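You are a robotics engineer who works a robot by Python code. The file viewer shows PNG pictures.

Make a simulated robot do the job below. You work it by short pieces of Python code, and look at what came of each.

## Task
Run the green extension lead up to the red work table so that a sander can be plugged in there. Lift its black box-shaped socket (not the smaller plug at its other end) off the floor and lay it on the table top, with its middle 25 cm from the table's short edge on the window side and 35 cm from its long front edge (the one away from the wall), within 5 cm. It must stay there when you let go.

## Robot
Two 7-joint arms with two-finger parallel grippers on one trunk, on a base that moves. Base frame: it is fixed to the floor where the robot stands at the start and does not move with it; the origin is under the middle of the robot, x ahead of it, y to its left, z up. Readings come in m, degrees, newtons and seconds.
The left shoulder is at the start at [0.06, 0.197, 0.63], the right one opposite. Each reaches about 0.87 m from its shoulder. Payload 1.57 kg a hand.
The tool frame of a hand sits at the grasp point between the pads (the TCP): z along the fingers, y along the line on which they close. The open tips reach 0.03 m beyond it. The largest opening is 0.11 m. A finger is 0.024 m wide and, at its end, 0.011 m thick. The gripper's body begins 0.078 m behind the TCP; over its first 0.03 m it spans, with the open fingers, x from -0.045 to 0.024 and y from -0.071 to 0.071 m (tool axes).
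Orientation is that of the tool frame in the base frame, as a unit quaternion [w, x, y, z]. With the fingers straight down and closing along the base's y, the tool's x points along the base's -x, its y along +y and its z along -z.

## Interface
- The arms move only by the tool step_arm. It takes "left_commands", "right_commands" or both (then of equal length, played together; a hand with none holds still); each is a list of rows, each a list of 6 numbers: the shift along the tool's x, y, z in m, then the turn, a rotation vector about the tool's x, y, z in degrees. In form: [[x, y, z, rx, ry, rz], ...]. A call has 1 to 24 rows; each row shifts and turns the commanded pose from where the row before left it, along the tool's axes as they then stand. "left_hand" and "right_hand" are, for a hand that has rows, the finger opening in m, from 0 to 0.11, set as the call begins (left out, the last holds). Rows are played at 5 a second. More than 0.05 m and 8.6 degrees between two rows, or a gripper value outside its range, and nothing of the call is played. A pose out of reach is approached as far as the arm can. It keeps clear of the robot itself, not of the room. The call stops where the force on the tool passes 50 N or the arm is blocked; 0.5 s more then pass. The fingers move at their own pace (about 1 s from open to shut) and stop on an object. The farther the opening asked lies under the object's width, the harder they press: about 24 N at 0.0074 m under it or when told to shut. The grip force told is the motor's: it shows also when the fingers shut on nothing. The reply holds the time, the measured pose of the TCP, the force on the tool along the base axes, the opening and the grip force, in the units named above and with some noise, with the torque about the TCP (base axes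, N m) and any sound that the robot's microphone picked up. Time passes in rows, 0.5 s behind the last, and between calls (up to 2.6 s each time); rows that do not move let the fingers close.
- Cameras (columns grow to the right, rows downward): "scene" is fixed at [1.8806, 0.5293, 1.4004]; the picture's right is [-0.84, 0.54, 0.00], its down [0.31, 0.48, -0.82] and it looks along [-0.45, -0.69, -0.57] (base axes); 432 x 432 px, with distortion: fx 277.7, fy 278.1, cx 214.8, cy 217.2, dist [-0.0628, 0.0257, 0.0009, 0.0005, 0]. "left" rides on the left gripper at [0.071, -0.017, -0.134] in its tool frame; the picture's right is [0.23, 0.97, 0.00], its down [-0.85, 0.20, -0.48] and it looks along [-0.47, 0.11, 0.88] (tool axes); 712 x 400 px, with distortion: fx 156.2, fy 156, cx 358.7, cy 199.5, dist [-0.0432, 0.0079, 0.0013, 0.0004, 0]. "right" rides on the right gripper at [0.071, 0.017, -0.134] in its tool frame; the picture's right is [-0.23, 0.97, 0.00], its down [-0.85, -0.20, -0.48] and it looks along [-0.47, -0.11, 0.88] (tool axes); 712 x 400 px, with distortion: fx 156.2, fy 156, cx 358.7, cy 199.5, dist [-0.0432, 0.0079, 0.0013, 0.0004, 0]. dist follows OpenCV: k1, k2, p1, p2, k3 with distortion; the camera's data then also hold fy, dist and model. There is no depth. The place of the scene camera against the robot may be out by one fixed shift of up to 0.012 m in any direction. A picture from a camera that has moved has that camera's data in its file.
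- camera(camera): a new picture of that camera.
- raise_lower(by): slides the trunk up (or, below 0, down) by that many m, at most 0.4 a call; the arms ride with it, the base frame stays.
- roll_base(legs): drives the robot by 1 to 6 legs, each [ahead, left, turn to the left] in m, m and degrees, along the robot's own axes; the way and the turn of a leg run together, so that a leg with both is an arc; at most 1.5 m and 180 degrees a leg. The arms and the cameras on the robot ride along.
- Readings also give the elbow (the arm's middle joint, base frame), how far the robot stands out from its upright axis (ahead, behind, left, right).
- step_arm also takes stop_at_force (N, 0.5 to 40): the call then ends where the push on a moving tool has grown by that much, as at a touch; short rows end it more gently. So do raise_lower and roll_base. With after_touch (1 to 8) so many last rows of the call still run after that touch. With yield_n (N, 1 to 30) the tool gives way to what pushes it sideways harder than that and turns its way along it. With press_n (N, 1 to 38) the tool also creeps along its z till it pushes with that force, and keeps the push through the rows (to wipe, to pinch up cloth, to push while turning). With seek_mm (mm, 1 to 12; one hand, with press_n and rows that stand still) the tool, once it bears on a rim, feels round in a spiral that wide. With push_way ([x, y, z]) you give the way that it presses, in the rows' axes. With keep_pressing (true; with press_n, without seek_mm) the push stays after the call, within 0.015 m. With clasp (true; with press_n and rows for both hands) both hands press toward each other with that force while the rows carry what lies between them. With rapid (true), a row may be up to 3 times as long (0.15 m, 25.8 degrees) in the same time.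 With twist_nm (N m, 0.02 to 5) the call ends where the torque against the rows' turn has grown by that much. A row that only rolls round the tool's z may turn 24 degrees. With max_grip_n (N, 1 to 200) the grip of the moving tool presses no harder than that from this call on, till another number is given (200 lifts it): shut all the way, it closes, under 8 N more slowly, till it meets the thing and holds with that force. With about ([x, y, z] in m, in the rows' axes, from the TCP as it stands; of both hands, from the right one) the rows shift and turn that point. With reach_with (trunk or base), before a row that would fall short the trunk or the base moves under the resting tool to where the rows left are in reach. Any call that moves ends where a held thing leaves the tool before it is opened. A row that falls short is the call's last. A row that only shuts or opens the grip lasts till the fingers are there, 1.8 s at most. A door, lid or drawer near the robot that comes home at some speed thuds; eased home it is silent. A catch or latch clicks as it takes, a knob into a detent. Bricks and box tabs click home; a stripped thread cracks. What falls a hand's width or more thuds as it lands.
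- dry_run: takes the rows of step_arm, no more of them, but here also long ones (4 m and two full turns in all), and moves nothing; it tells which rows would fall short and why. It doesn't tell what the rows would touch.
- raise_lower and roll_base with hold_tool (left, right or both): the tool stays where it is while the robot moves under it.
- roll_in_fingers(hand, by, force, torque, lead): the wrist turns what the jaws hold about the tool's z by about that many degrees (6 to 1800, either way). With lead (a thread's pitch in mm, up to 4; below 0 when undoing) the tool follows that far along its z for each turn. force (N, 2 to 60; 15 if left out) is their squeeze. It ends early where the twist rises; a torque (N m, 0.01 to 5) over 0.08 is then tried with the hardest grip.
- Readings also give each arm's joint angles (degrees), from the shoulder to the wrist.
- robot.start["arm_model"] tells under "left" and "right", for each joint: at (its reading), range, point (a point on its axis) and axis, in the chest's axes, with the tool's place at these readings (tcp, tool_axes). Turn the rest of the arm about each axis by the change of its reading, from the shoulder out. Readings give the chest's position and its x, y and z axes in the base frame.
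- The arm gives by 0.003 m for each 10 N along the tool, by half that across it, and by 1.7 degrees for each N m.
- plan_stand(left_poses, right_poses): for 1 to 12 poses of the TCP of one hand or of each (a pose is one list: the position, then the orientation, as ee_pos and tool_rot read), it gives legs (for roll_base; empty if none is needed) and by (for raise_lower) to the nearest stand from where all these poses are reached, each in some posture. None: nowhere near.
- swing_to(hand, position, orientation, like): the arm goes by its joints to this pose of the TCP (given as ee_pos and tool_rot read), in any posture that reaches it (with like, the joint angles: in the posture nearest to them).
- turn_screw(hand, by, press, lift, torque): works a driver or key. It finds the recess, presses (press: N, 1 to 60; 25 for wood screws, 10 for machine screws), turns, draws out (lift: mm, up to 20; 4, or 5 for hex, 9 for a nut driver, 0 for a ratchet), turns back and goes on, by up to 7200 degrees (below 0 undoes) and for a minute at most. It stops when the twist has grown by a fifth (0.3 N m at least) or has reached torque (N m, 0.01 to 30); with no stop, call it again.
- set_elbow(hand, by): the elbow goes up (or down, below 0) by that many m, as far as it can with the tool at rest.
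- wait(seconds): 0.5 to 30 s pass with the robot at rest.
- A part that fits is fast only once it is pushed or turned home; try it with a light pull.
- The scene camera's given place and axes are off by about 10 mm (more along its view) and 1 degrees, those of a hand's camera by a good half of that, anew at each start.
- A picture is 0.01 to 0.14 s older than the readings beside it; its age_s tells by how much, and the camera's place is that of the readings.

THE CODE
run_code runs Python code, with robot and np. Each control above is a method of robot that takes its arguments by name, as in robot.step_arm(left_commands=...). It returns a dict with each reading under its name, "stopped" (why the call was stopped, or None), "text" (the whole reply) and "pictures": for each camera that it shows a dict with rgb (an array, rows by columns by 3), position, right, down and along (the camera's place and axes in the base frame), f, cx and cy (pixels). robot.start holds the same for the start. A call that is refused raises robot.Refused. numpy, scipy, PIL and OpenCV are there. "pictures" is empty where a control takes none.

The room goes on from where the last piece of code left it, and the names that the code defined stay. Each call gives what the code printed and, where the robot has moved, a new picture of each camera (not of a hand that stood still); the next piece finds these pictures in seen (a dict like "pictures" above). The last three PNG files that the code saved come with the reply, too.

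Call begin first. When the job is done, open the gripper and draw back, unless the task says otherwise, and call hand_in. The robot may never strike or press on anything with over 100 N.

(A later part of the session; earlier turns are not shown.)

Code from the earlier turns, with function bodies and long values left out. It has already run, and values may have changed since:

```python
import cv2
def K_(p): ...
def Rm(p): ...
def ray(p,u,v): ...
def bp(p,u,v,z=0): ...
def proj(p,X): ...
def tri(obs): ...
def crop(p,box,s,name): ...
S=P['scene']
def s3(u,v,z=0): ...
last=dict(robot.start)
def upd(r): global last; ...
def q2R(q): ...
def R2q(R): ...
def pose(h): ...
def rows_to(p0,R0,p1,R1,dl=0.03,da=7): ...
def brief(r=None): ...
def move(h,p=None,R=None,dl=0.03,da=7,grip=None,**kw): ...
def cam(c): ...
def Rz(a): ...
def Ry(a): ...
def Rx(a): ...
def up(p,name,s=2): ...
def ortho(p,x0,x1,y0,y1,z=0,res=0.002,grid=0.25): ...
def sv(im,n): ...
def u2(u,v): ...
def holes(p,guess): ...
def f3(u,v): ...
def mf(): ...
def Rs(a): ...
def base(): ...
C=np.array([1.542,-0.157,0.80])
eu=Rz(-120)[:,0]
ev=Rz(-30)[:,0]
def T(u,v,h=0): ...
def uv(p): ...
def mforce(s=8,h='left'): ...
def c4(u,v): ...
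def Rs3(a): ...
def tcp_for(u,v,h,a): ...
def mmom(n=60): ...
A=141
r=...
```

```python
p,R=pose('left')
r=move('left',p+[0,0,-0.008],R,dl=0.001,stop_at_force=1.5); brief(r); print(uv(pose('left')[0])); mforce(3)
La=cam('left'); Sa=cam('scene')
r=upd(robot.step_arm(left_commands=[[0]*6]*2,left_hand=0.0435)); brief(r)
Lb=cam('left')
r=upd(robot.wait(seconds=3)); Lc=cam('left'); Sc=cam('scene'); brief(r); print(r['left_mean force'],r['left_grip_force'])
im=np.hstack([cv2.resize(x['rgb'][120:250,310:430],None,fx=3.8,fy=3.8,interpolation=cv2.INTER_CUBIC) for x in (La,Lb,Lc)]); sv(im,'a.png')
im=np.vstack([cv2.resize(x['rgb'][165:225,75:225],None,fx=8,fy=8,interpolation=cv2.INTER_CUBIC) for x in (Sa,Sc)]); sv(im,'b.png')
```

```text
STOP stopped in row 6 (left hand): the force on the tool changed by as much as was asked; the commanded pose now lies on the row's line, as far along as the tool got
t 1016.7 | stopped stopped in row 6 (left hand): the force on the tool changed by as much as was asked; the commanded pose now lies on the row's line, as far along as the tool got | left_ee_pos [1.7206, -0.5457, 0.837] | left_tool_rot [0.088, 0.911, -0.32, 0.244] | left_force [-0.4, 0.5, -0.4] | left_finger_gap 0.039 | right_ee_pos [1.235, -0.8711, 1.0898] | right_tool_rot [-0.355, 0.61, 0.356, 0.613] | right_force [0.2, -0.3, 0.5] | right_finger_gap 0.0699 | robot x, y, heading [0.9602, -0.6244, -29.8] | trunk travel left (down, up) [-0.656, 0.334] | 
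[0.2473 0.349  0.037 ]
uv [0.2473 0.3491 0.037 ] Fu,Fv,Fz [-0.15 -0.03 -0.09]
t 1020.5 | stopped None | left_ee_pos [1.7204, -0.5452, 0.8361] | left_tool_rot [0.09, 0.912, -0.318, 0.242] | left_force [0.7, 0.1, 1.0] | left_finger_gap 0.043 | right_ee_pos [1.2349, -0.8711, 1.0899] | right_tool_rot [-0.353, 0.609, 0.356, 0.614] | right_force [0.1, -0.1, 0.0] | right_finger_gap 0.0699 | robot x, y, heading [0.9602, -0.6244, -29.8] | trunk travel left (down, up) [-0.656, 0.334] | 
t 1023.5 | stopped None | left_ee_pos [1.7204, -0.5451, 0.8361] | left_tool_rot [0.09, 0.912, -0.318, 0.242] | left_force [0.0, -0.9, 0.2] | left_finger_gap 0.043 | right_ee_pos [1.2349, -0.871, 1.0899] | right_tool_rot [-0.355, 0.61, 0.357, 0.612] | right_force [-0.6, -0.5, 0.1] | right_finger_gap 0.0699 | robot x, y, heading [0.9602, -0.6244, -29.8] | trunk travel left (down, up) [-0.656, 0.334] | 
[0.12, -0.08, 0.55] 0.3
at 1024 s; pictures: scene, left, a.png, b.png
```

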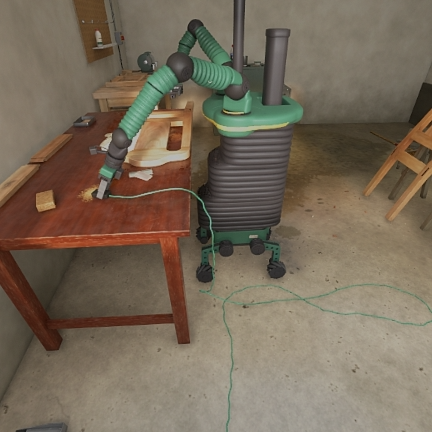

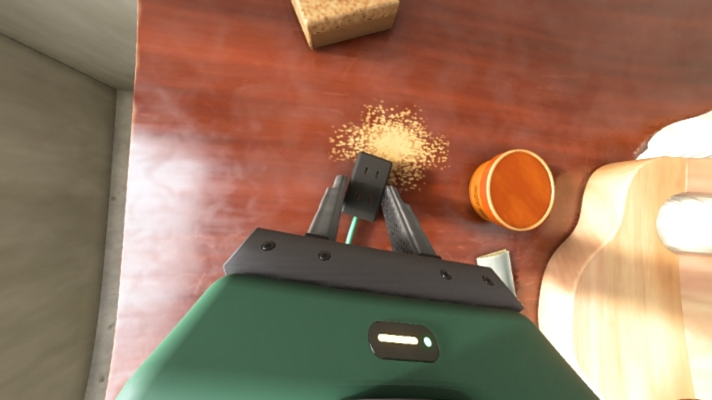

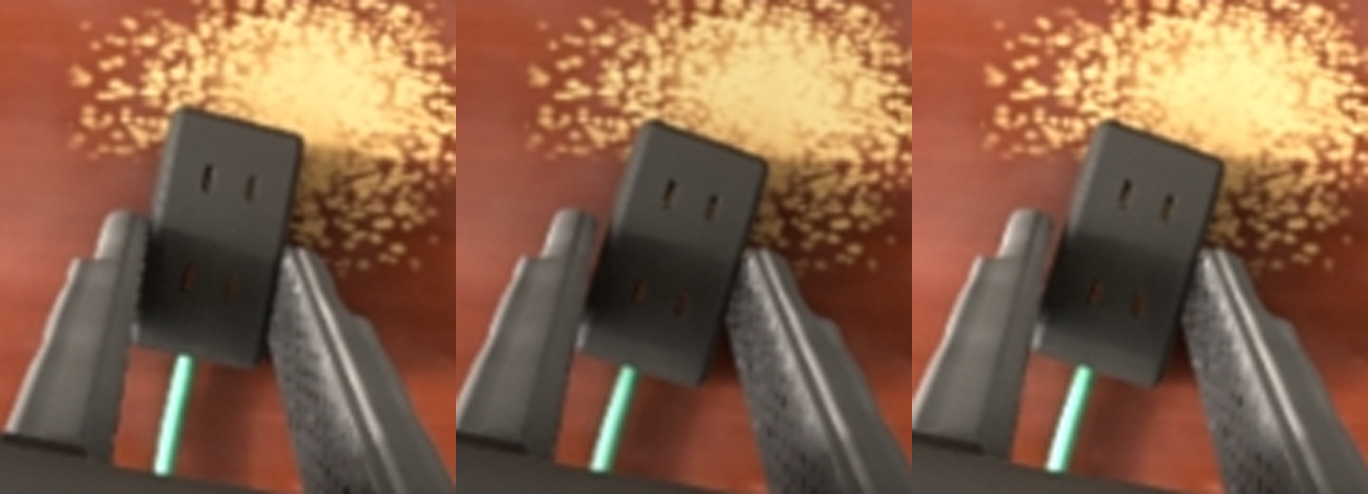

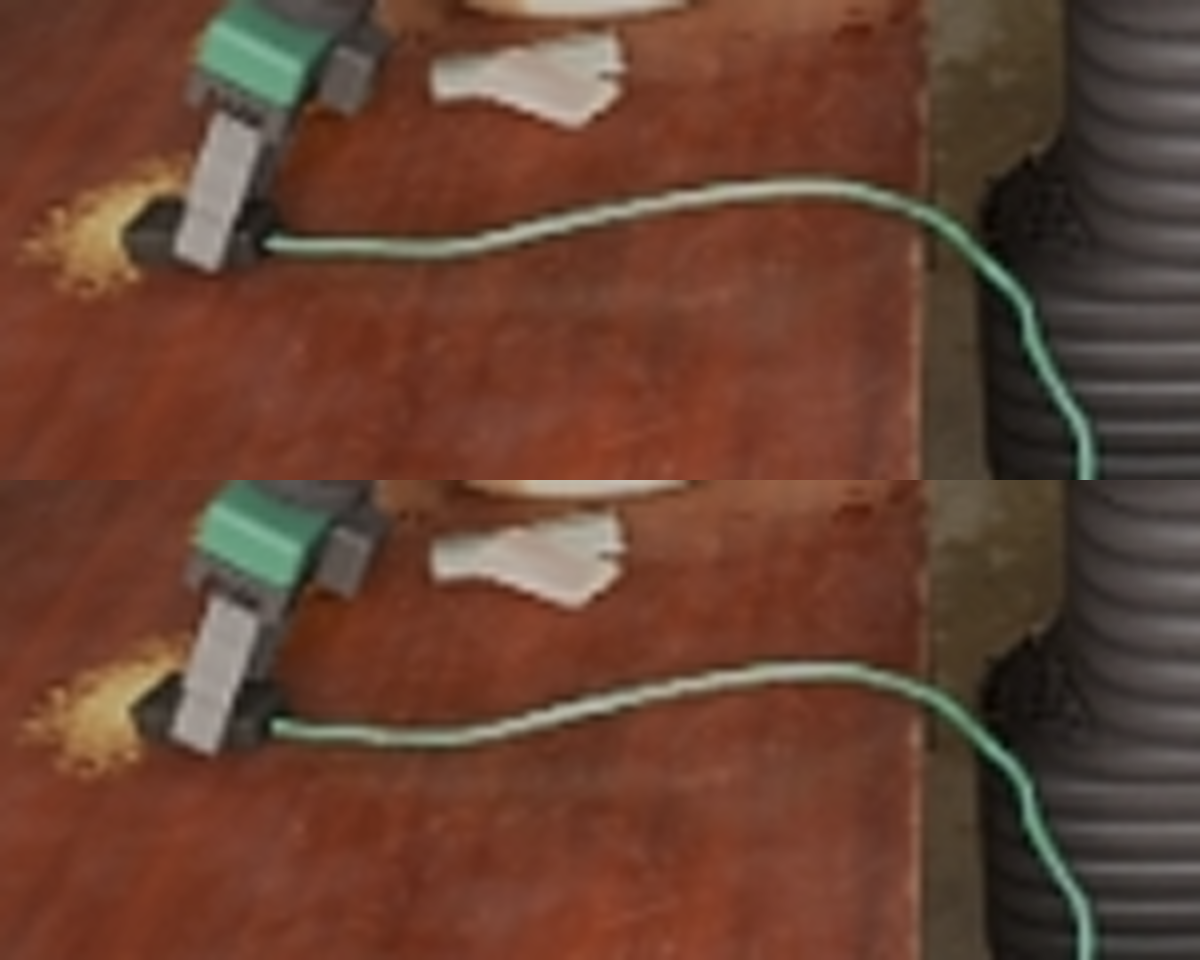

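```python
def yaw_about(deg,n=None):
    p,R=pose('left'); c=p-0.015*Rz(Acur)[:,0]
    R1=Rz(deg)@R; p1=c+Rz(deg)@(p-c)
    return upd(robot.step_arm(left_commands=rows_to(p,R,p1,R1,dl=0.001,da=0.7)))
def strip(L,name,s=3.4):
    sv(np.hstack([cv2.resize(x['rgb'][120:250,320:420],None,fx=s,fy=s,interpolation=cv2.INTER_CUBIC) for x in L]),name)
mforce(8); mmom(40)
Acur=141; Ls=[cam('left')]
for i in range(2):
    r=yaw_about(-5); Acur-=5; mforce(6); print('grip',last['left_grip_force'],last['left_finger_gap']); mmom(40); Ls.append(cam('left'))
strip(Ls,'a.png',4.4)
crop(cam('scene'),(75,165,225,225),8,'b.png')
```

```text
uv [0.2469 0.3485 0.0361] Fu,Fv,Fz [-0.05  0.02  0.16]
Mu,Mv,Mz [-0.0026  0.002  -0.0093] se [0.0037 0.0037 0.0036]
uv [0.246  0.3508 0.035 ] Fu,Fv,Fz [-0.11 -0.1   0.04]
grip 0.2 0.0431
Mu,Mv,Mz [-0.0008 -0.0002 -0.0063] se [0.0025 0.0026 0.0028]
uv [0.2433 0.3512 0.0367] Fu,Fv,Fz [ 0.04 -0.01  0.02]
grip 0.0 0.0431
Mu,Mv,Mz [ 0.0049 -0.0044 -0.0065] se [0.003  0.0027 0.0025]
at 1108 s; pictures: scene, left, a.png, b.png
```

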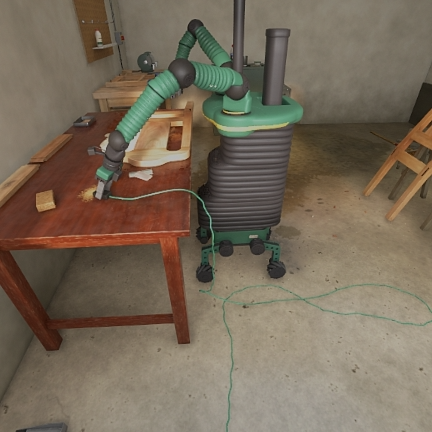

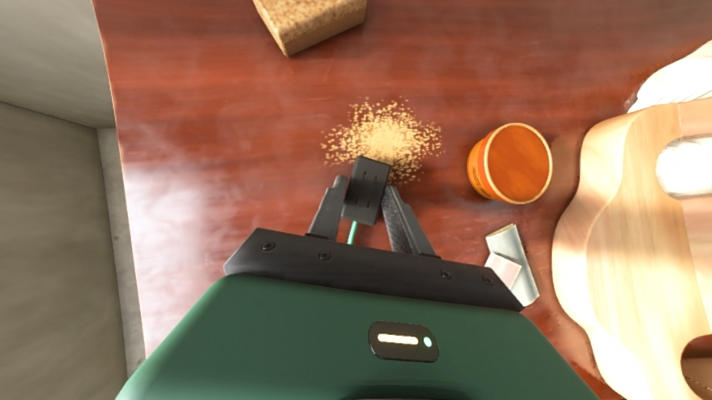

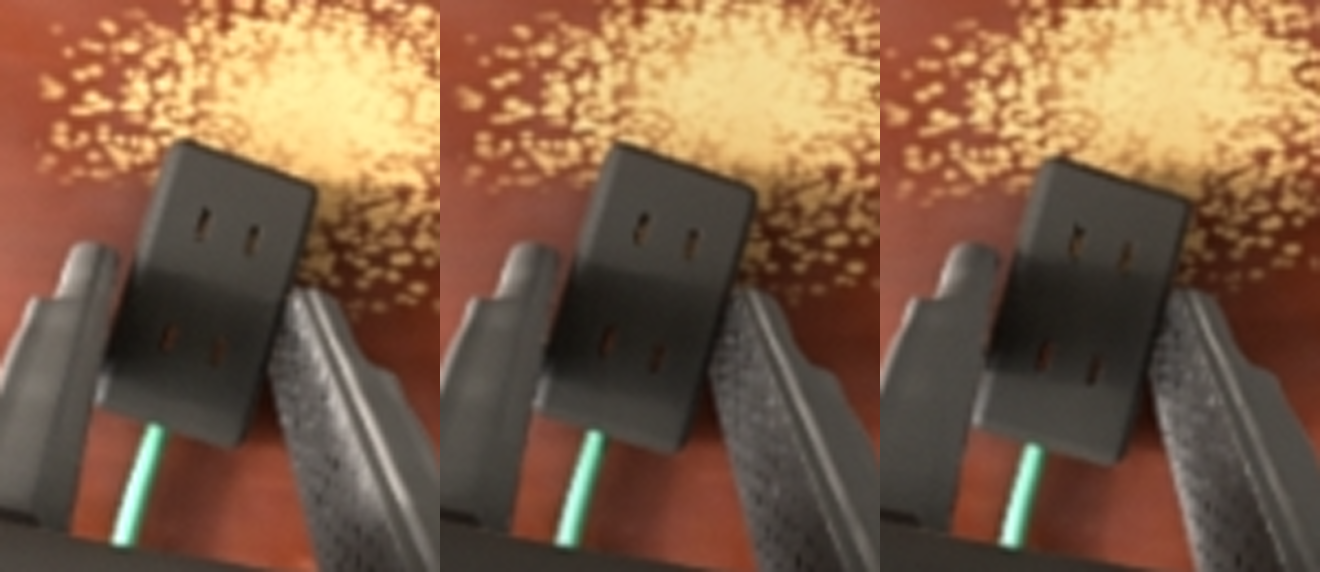

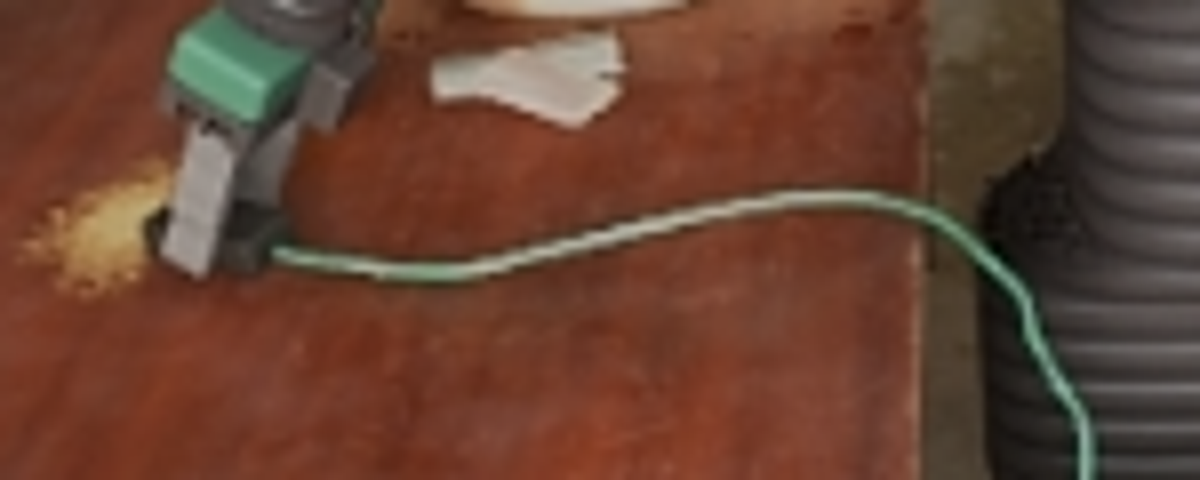

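```python
Ls=[cam('left')]
for i in range(2):
    r=yaw_about(-3.5); Acur-=3.5; mforce(6); print('grip',last['left_grip_force'],last['left_finger_gap']); mmom(40); Ls.append(cam('left'))
strip(Ls,'a.png',4.4)
crop(cam('scene'),(75,165,225,225),8,'b.png')
```

```text
uv [0.2422 0.3499 0.0369] Fu,Fv,Fz [ 0.03 -0.1  -0.15]
grip 0.0 0.0431
Mu,Mv,Mz [-0.002  -0.     -0.0012] se [0.0033 0.0033 0.0032]
uv [0.2414 0.3513 0.0366] Fu,Fv,Fz [-0.03  0.07 -0.03]
grip 0.0 0.0431
Mu,Mv,Mz [0.0007 0.0018 0.0022] se [0.0029 0.0033 0.0029]
at 1164 s; pictures: scene, left, a.png, b.png
```

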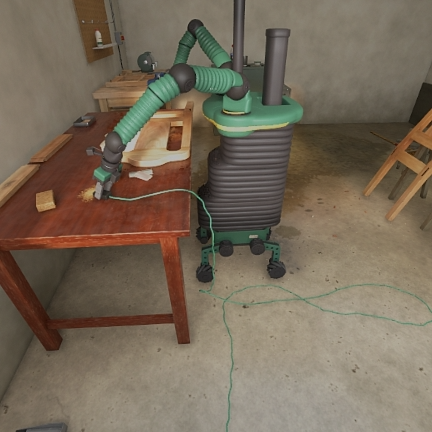

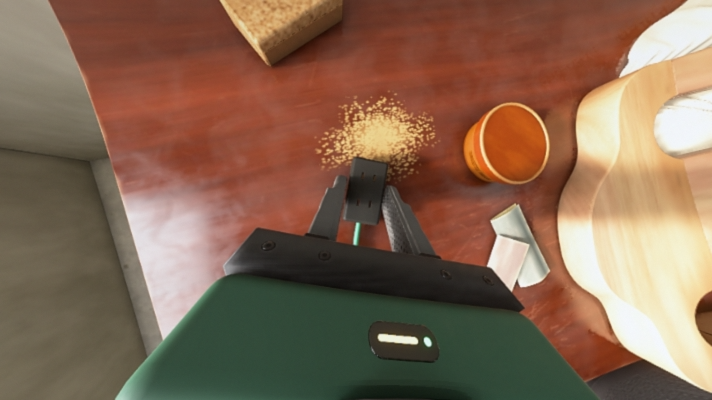

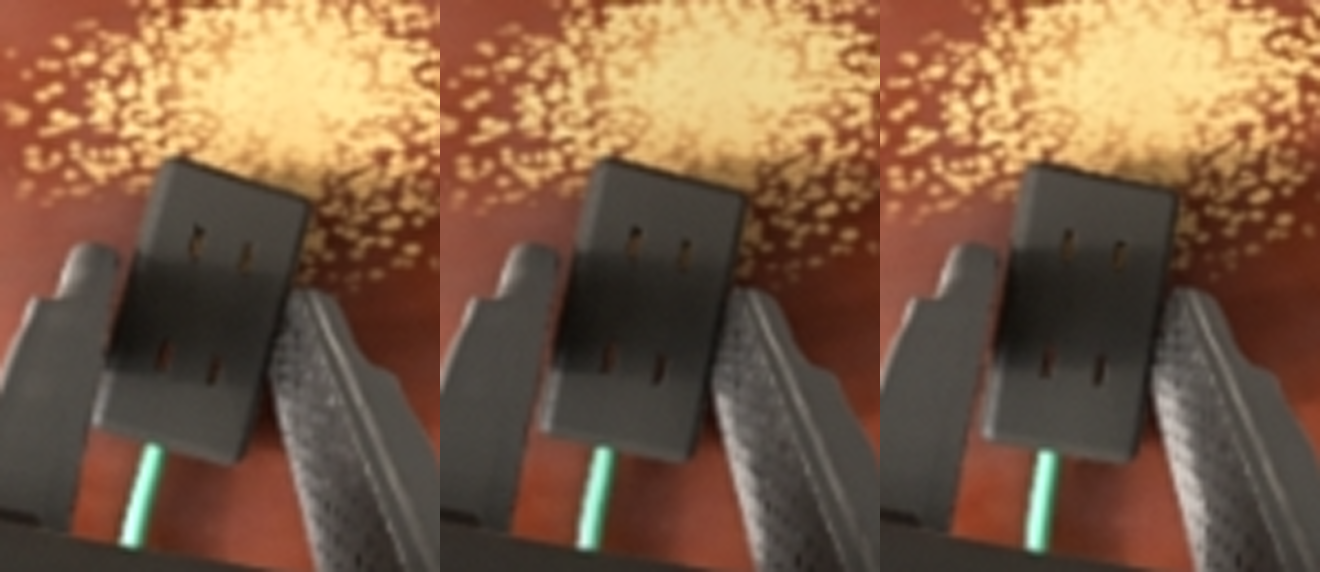

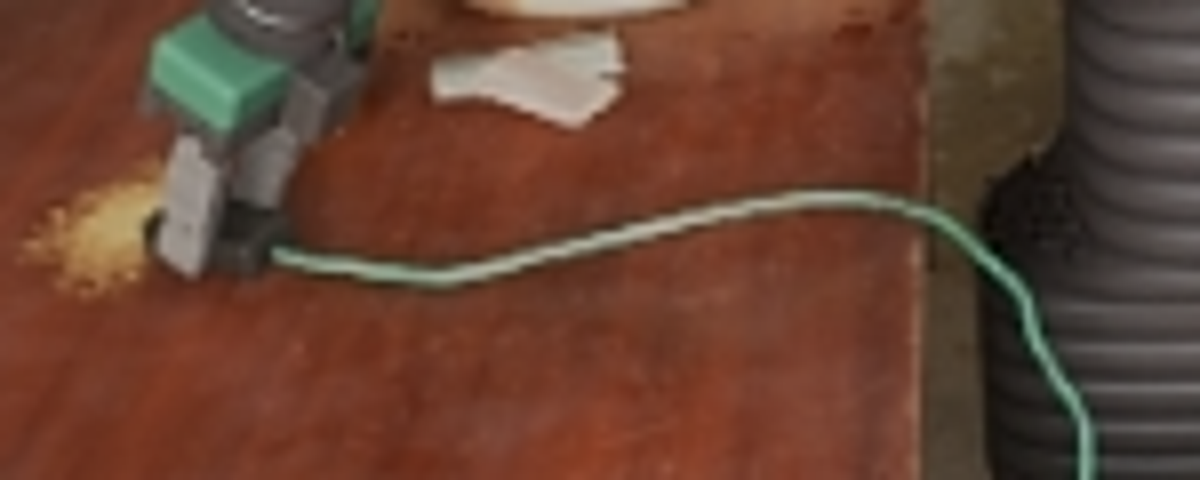

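```python
Ls=[]
for g in (0.047,0.053,0.07):
    r=upd(robot.step_arm(left_commands=[[0]*6]*2,left_hand=g)); r=upd(robot.wait(seconds=4)); Ls.append(cam('left')); print(r['left_finger_gap'],r['left_mean force'])
    d=np.abs(Ls[-1]['rgb'][165:215,352:380].astype(float).mean()-Ls[0]['rgb'][165:215,352:380].astype(float).mean())
    if d>15: print('moved'); break
strip(Ls,'a.png',4.4)
```

```text
0.0469 [0.07, 0.01, 0.1]
0.053 [0.01, 0.08, -0.25]
0.07 [-0.08, 0.02, -0.12]
at 1178 s; pictures: scene, left, a.png
```

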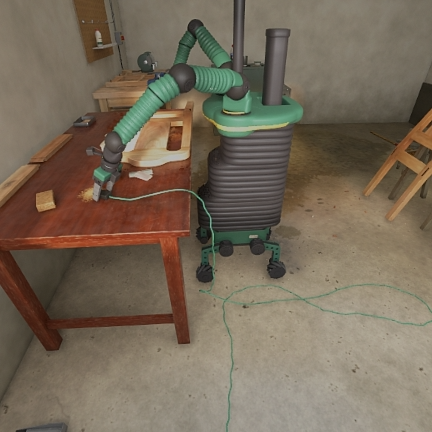

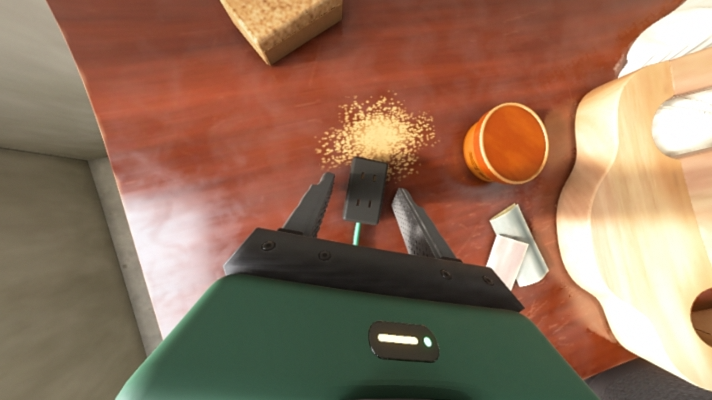

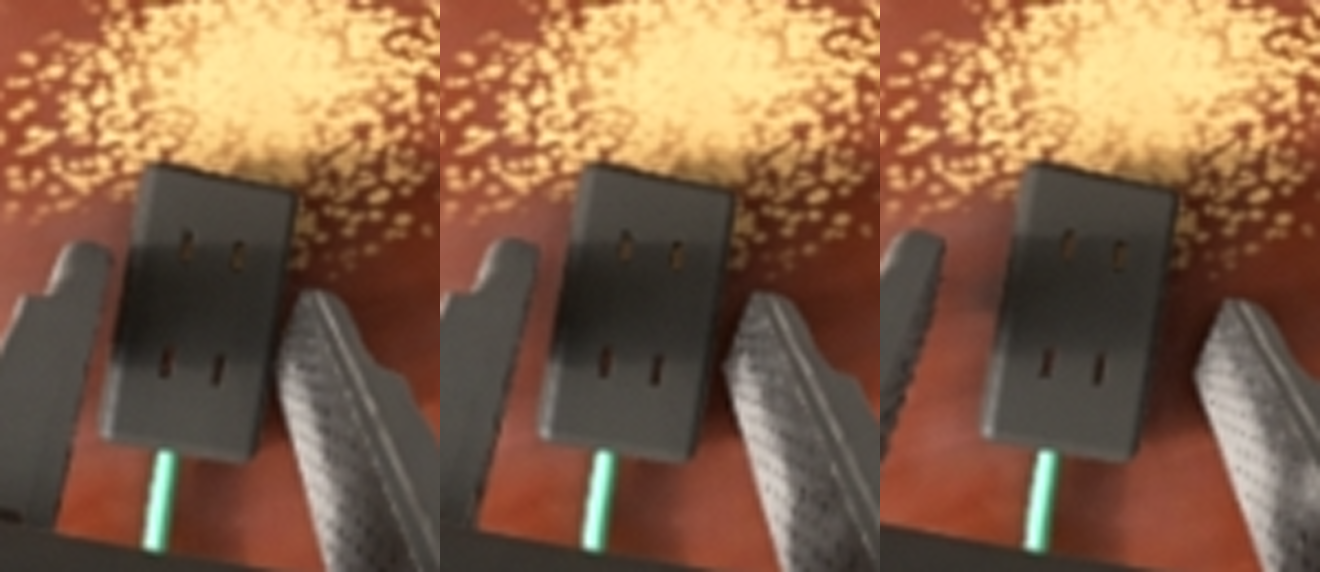

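```python
La=cam('left')
for i in range(2): r=upd(robot.wait(seconds=30))
Lb=cam('left')
def shift(a,b,box):
    g=lambda x: cv2.cvtColor(x['rgb'],cv2.COLOR_RGB2GRAY)[box[1]:box[3],box[0]:box[2]].astype(np.float32)
    W=np.eye(2,3,dtype=np.float32); cc,W=cv2.findTransformECC(g(a),g(b),W,cv2.MOTION_TRANSLATION); return W[:,2]
print('socket shift px',shift(La,Lb,(338,185,388,232)),'table',shift(La,Lb,(320,95,440,150)))
p,R=pose('left')
r=move('left',p+[0,0,0.10],R,dl=0.01)
r=move('left',T(0.22,0.2,0.25),Rs3(148),dl=0.015,da=4,grip=0.11); r=upd(robot.wait(seconds=1))
L21=cam('left'); crop(L21,(220,40,520,280),4,'a.png')
crop(cam('scene'),(60,150,290,340),5,'b.png')
```

```text
socket shift px [-0.0272 -0.0067] table [ 0.0112 -0.0113]
at 1244 s; pictures: scene, left, a.png, b.png
```

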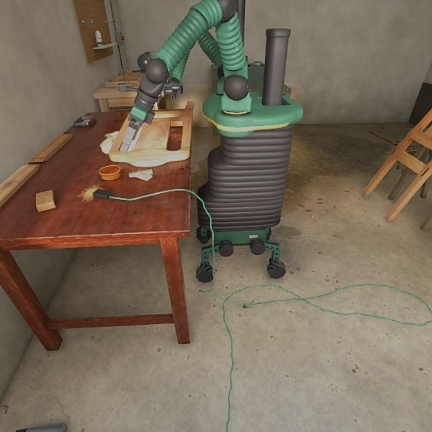

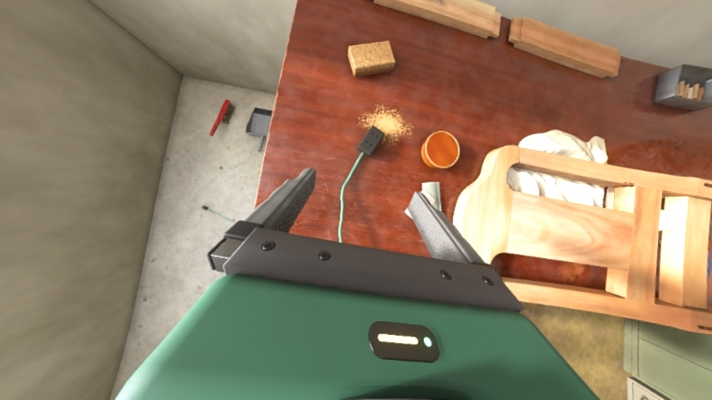

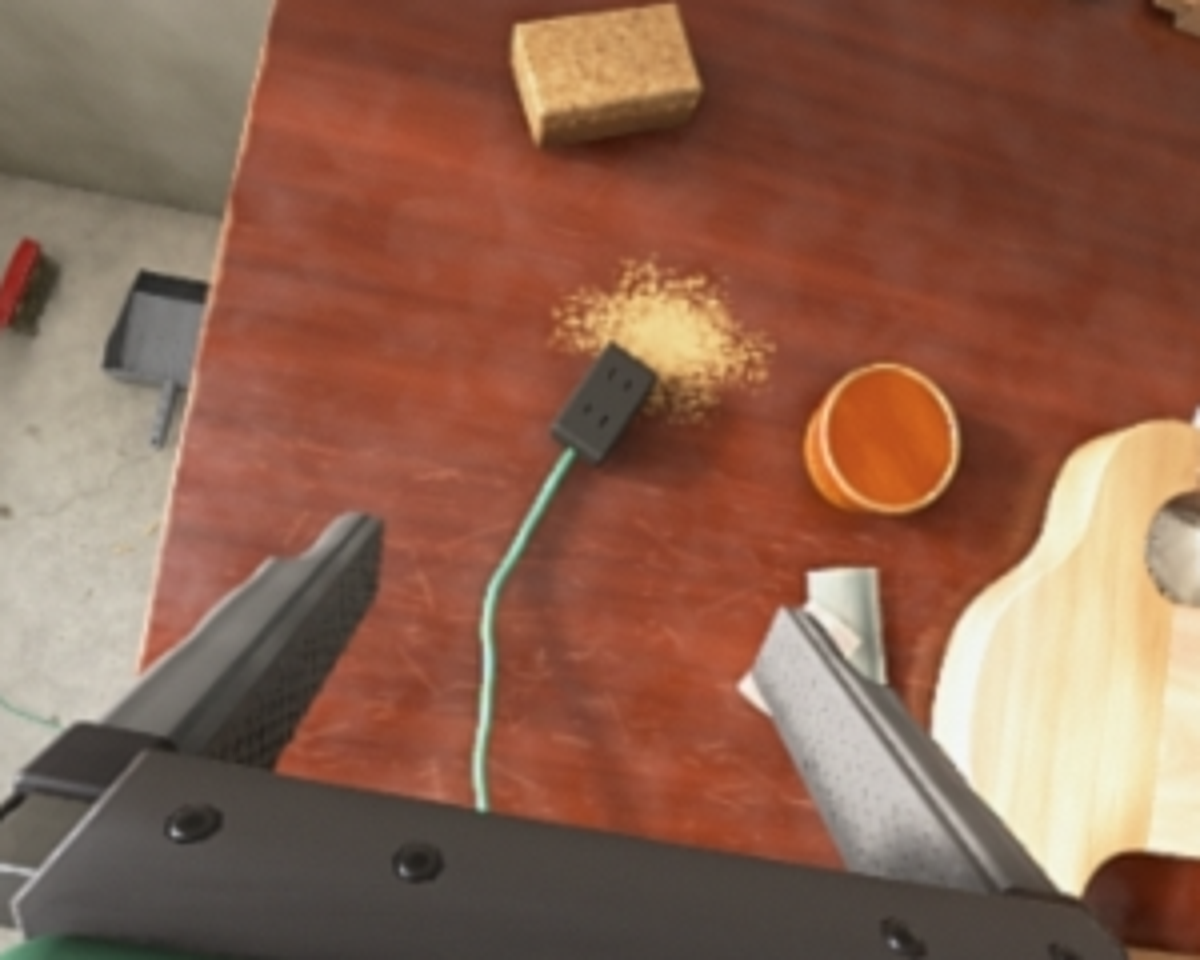

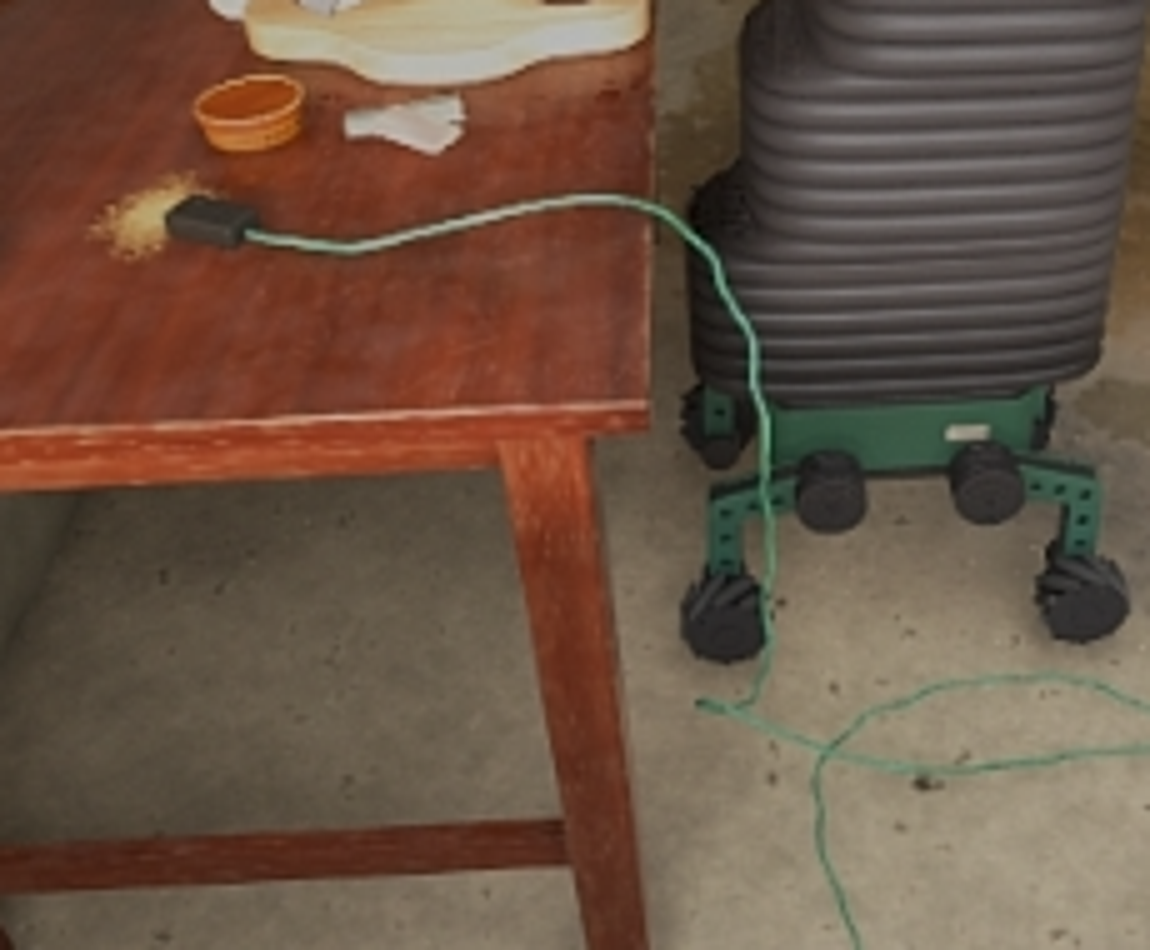

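```python
r=move('left',T(0.22,0.08,0.32),Rs3(148),dl=0.015); r=upd(robot.wait(seconds=1))
L22=cam('left')
def ortho_t(p,z):
    q=dict(p); B=np.stack([eu,ev,[0,0,1]],0)
    q['position']=B@(np.array(p['position'])-C)
    for k in ('right','down','along'): q[k]=B@np.array(p[k])
    return ortho(q,-0.1,0.6,-0.1,0.6,z=z,res=0.001,grid=0.05)
sv(np.hstack([ortho_t(L22,0.0),ortho_t(L22,0.022)]),'a.png')
S0=cam('scene')
r=upd(robot.roll_base(legs=[[-0.05,-0.12,0],[-0.3,0,0]])); brief(r)
r=upd(robot.wait(seconds=20))
S1=cam('scene'); print('socket shift px',shift(S0,S1,(90,184,120,205)))
sv(np.hstack([cv2.resize(x['rgb'][90:360,0:260],None,fx=2.7,fy=2.7,interpolation=cv2.INTER_CUBIC) for x in (S,S1)]),'b.png')
```

```text
t 1252.0 | stopped None | left_ee_pos [1.1439, -0.3252, 1.1215] | left_tool_rot [0.068, 0.931, -0.264, 0.244] | left_force [0.7, 0.0, 1.1] | left_finger_gap 0.1097 | right_ee_pos [0.8761, -0.809, 1.0889] | right_tool_rot [-0.355, 0.608, 0.354, 0.615] | right_force [0.7, 0.3, -0.3] | right_finger_gap 0.0699 | robot x, y, heading [0.6053, -0.559, -30.0] | trunk travel left (down, up) [-0.656, 0.334] | 
socket shift px [-0.0174  0.0054]
at 1272 s; pictures: scene, right, left, a.png, b.png
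```

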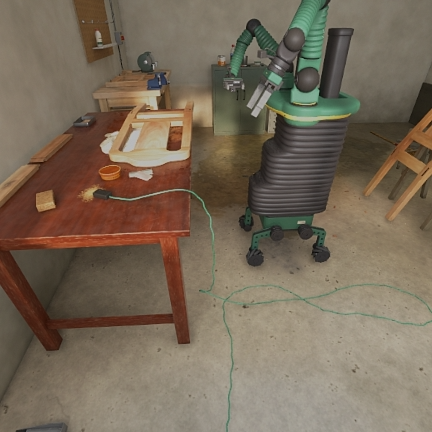

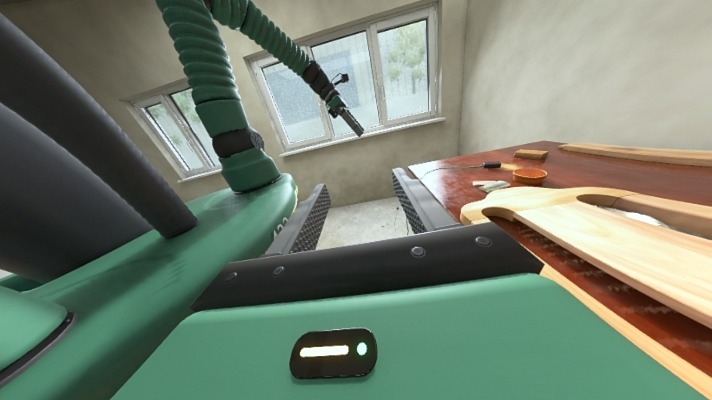

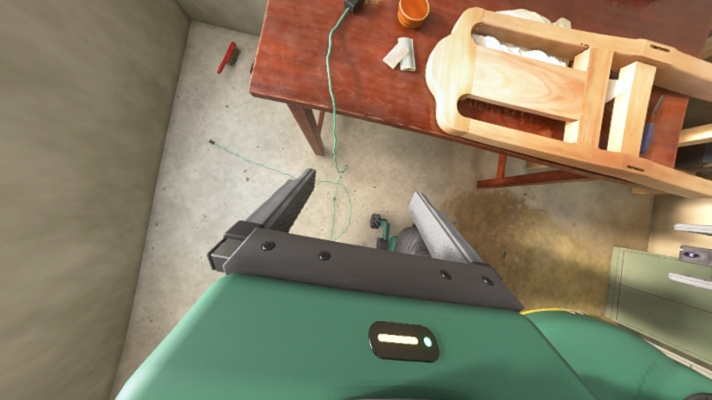

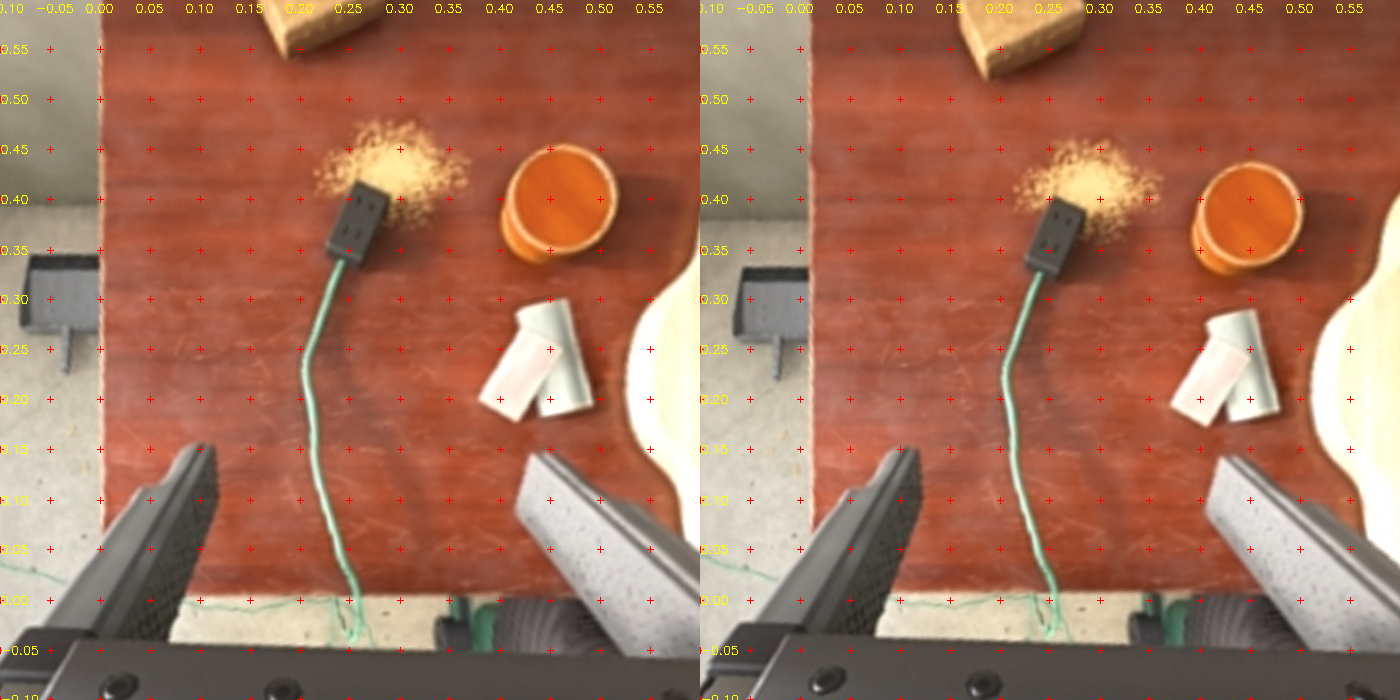

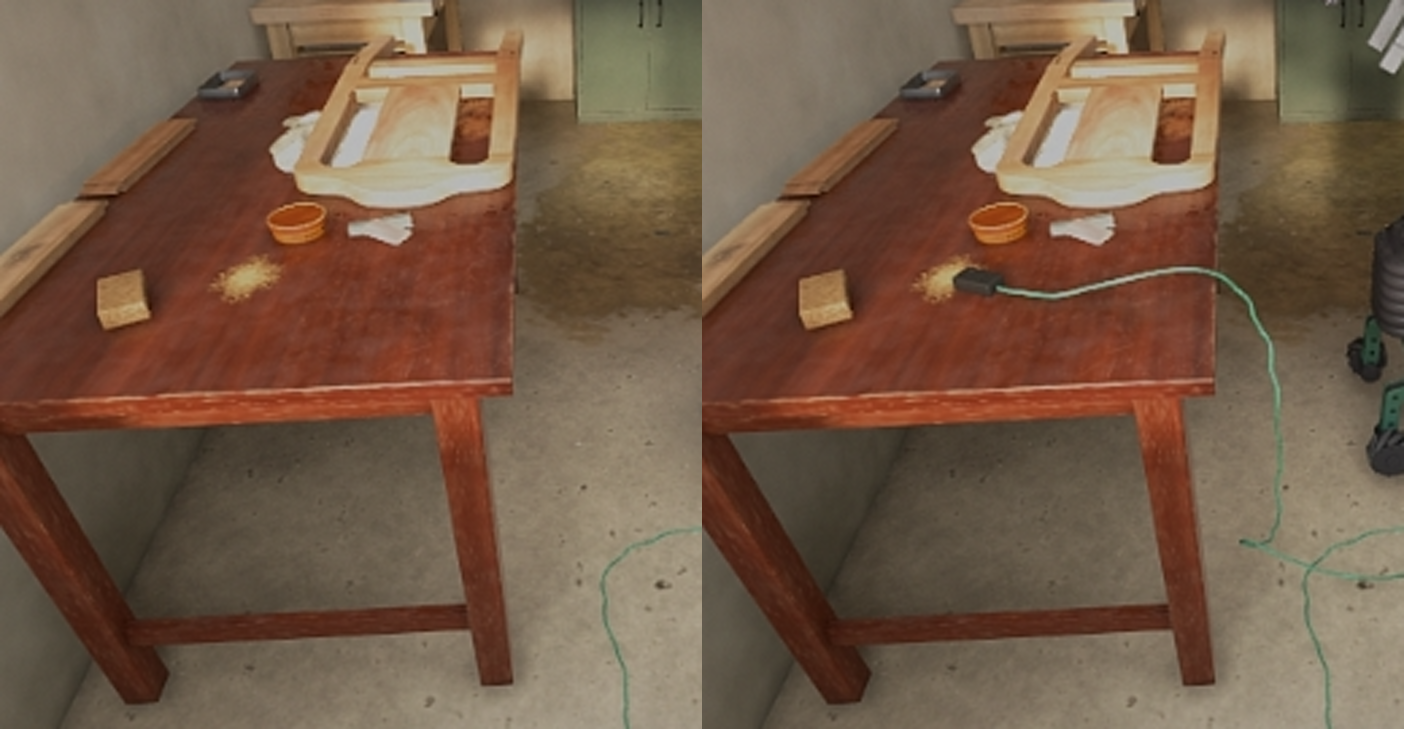

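Request:
hand_in()

```text
Handed in.
```

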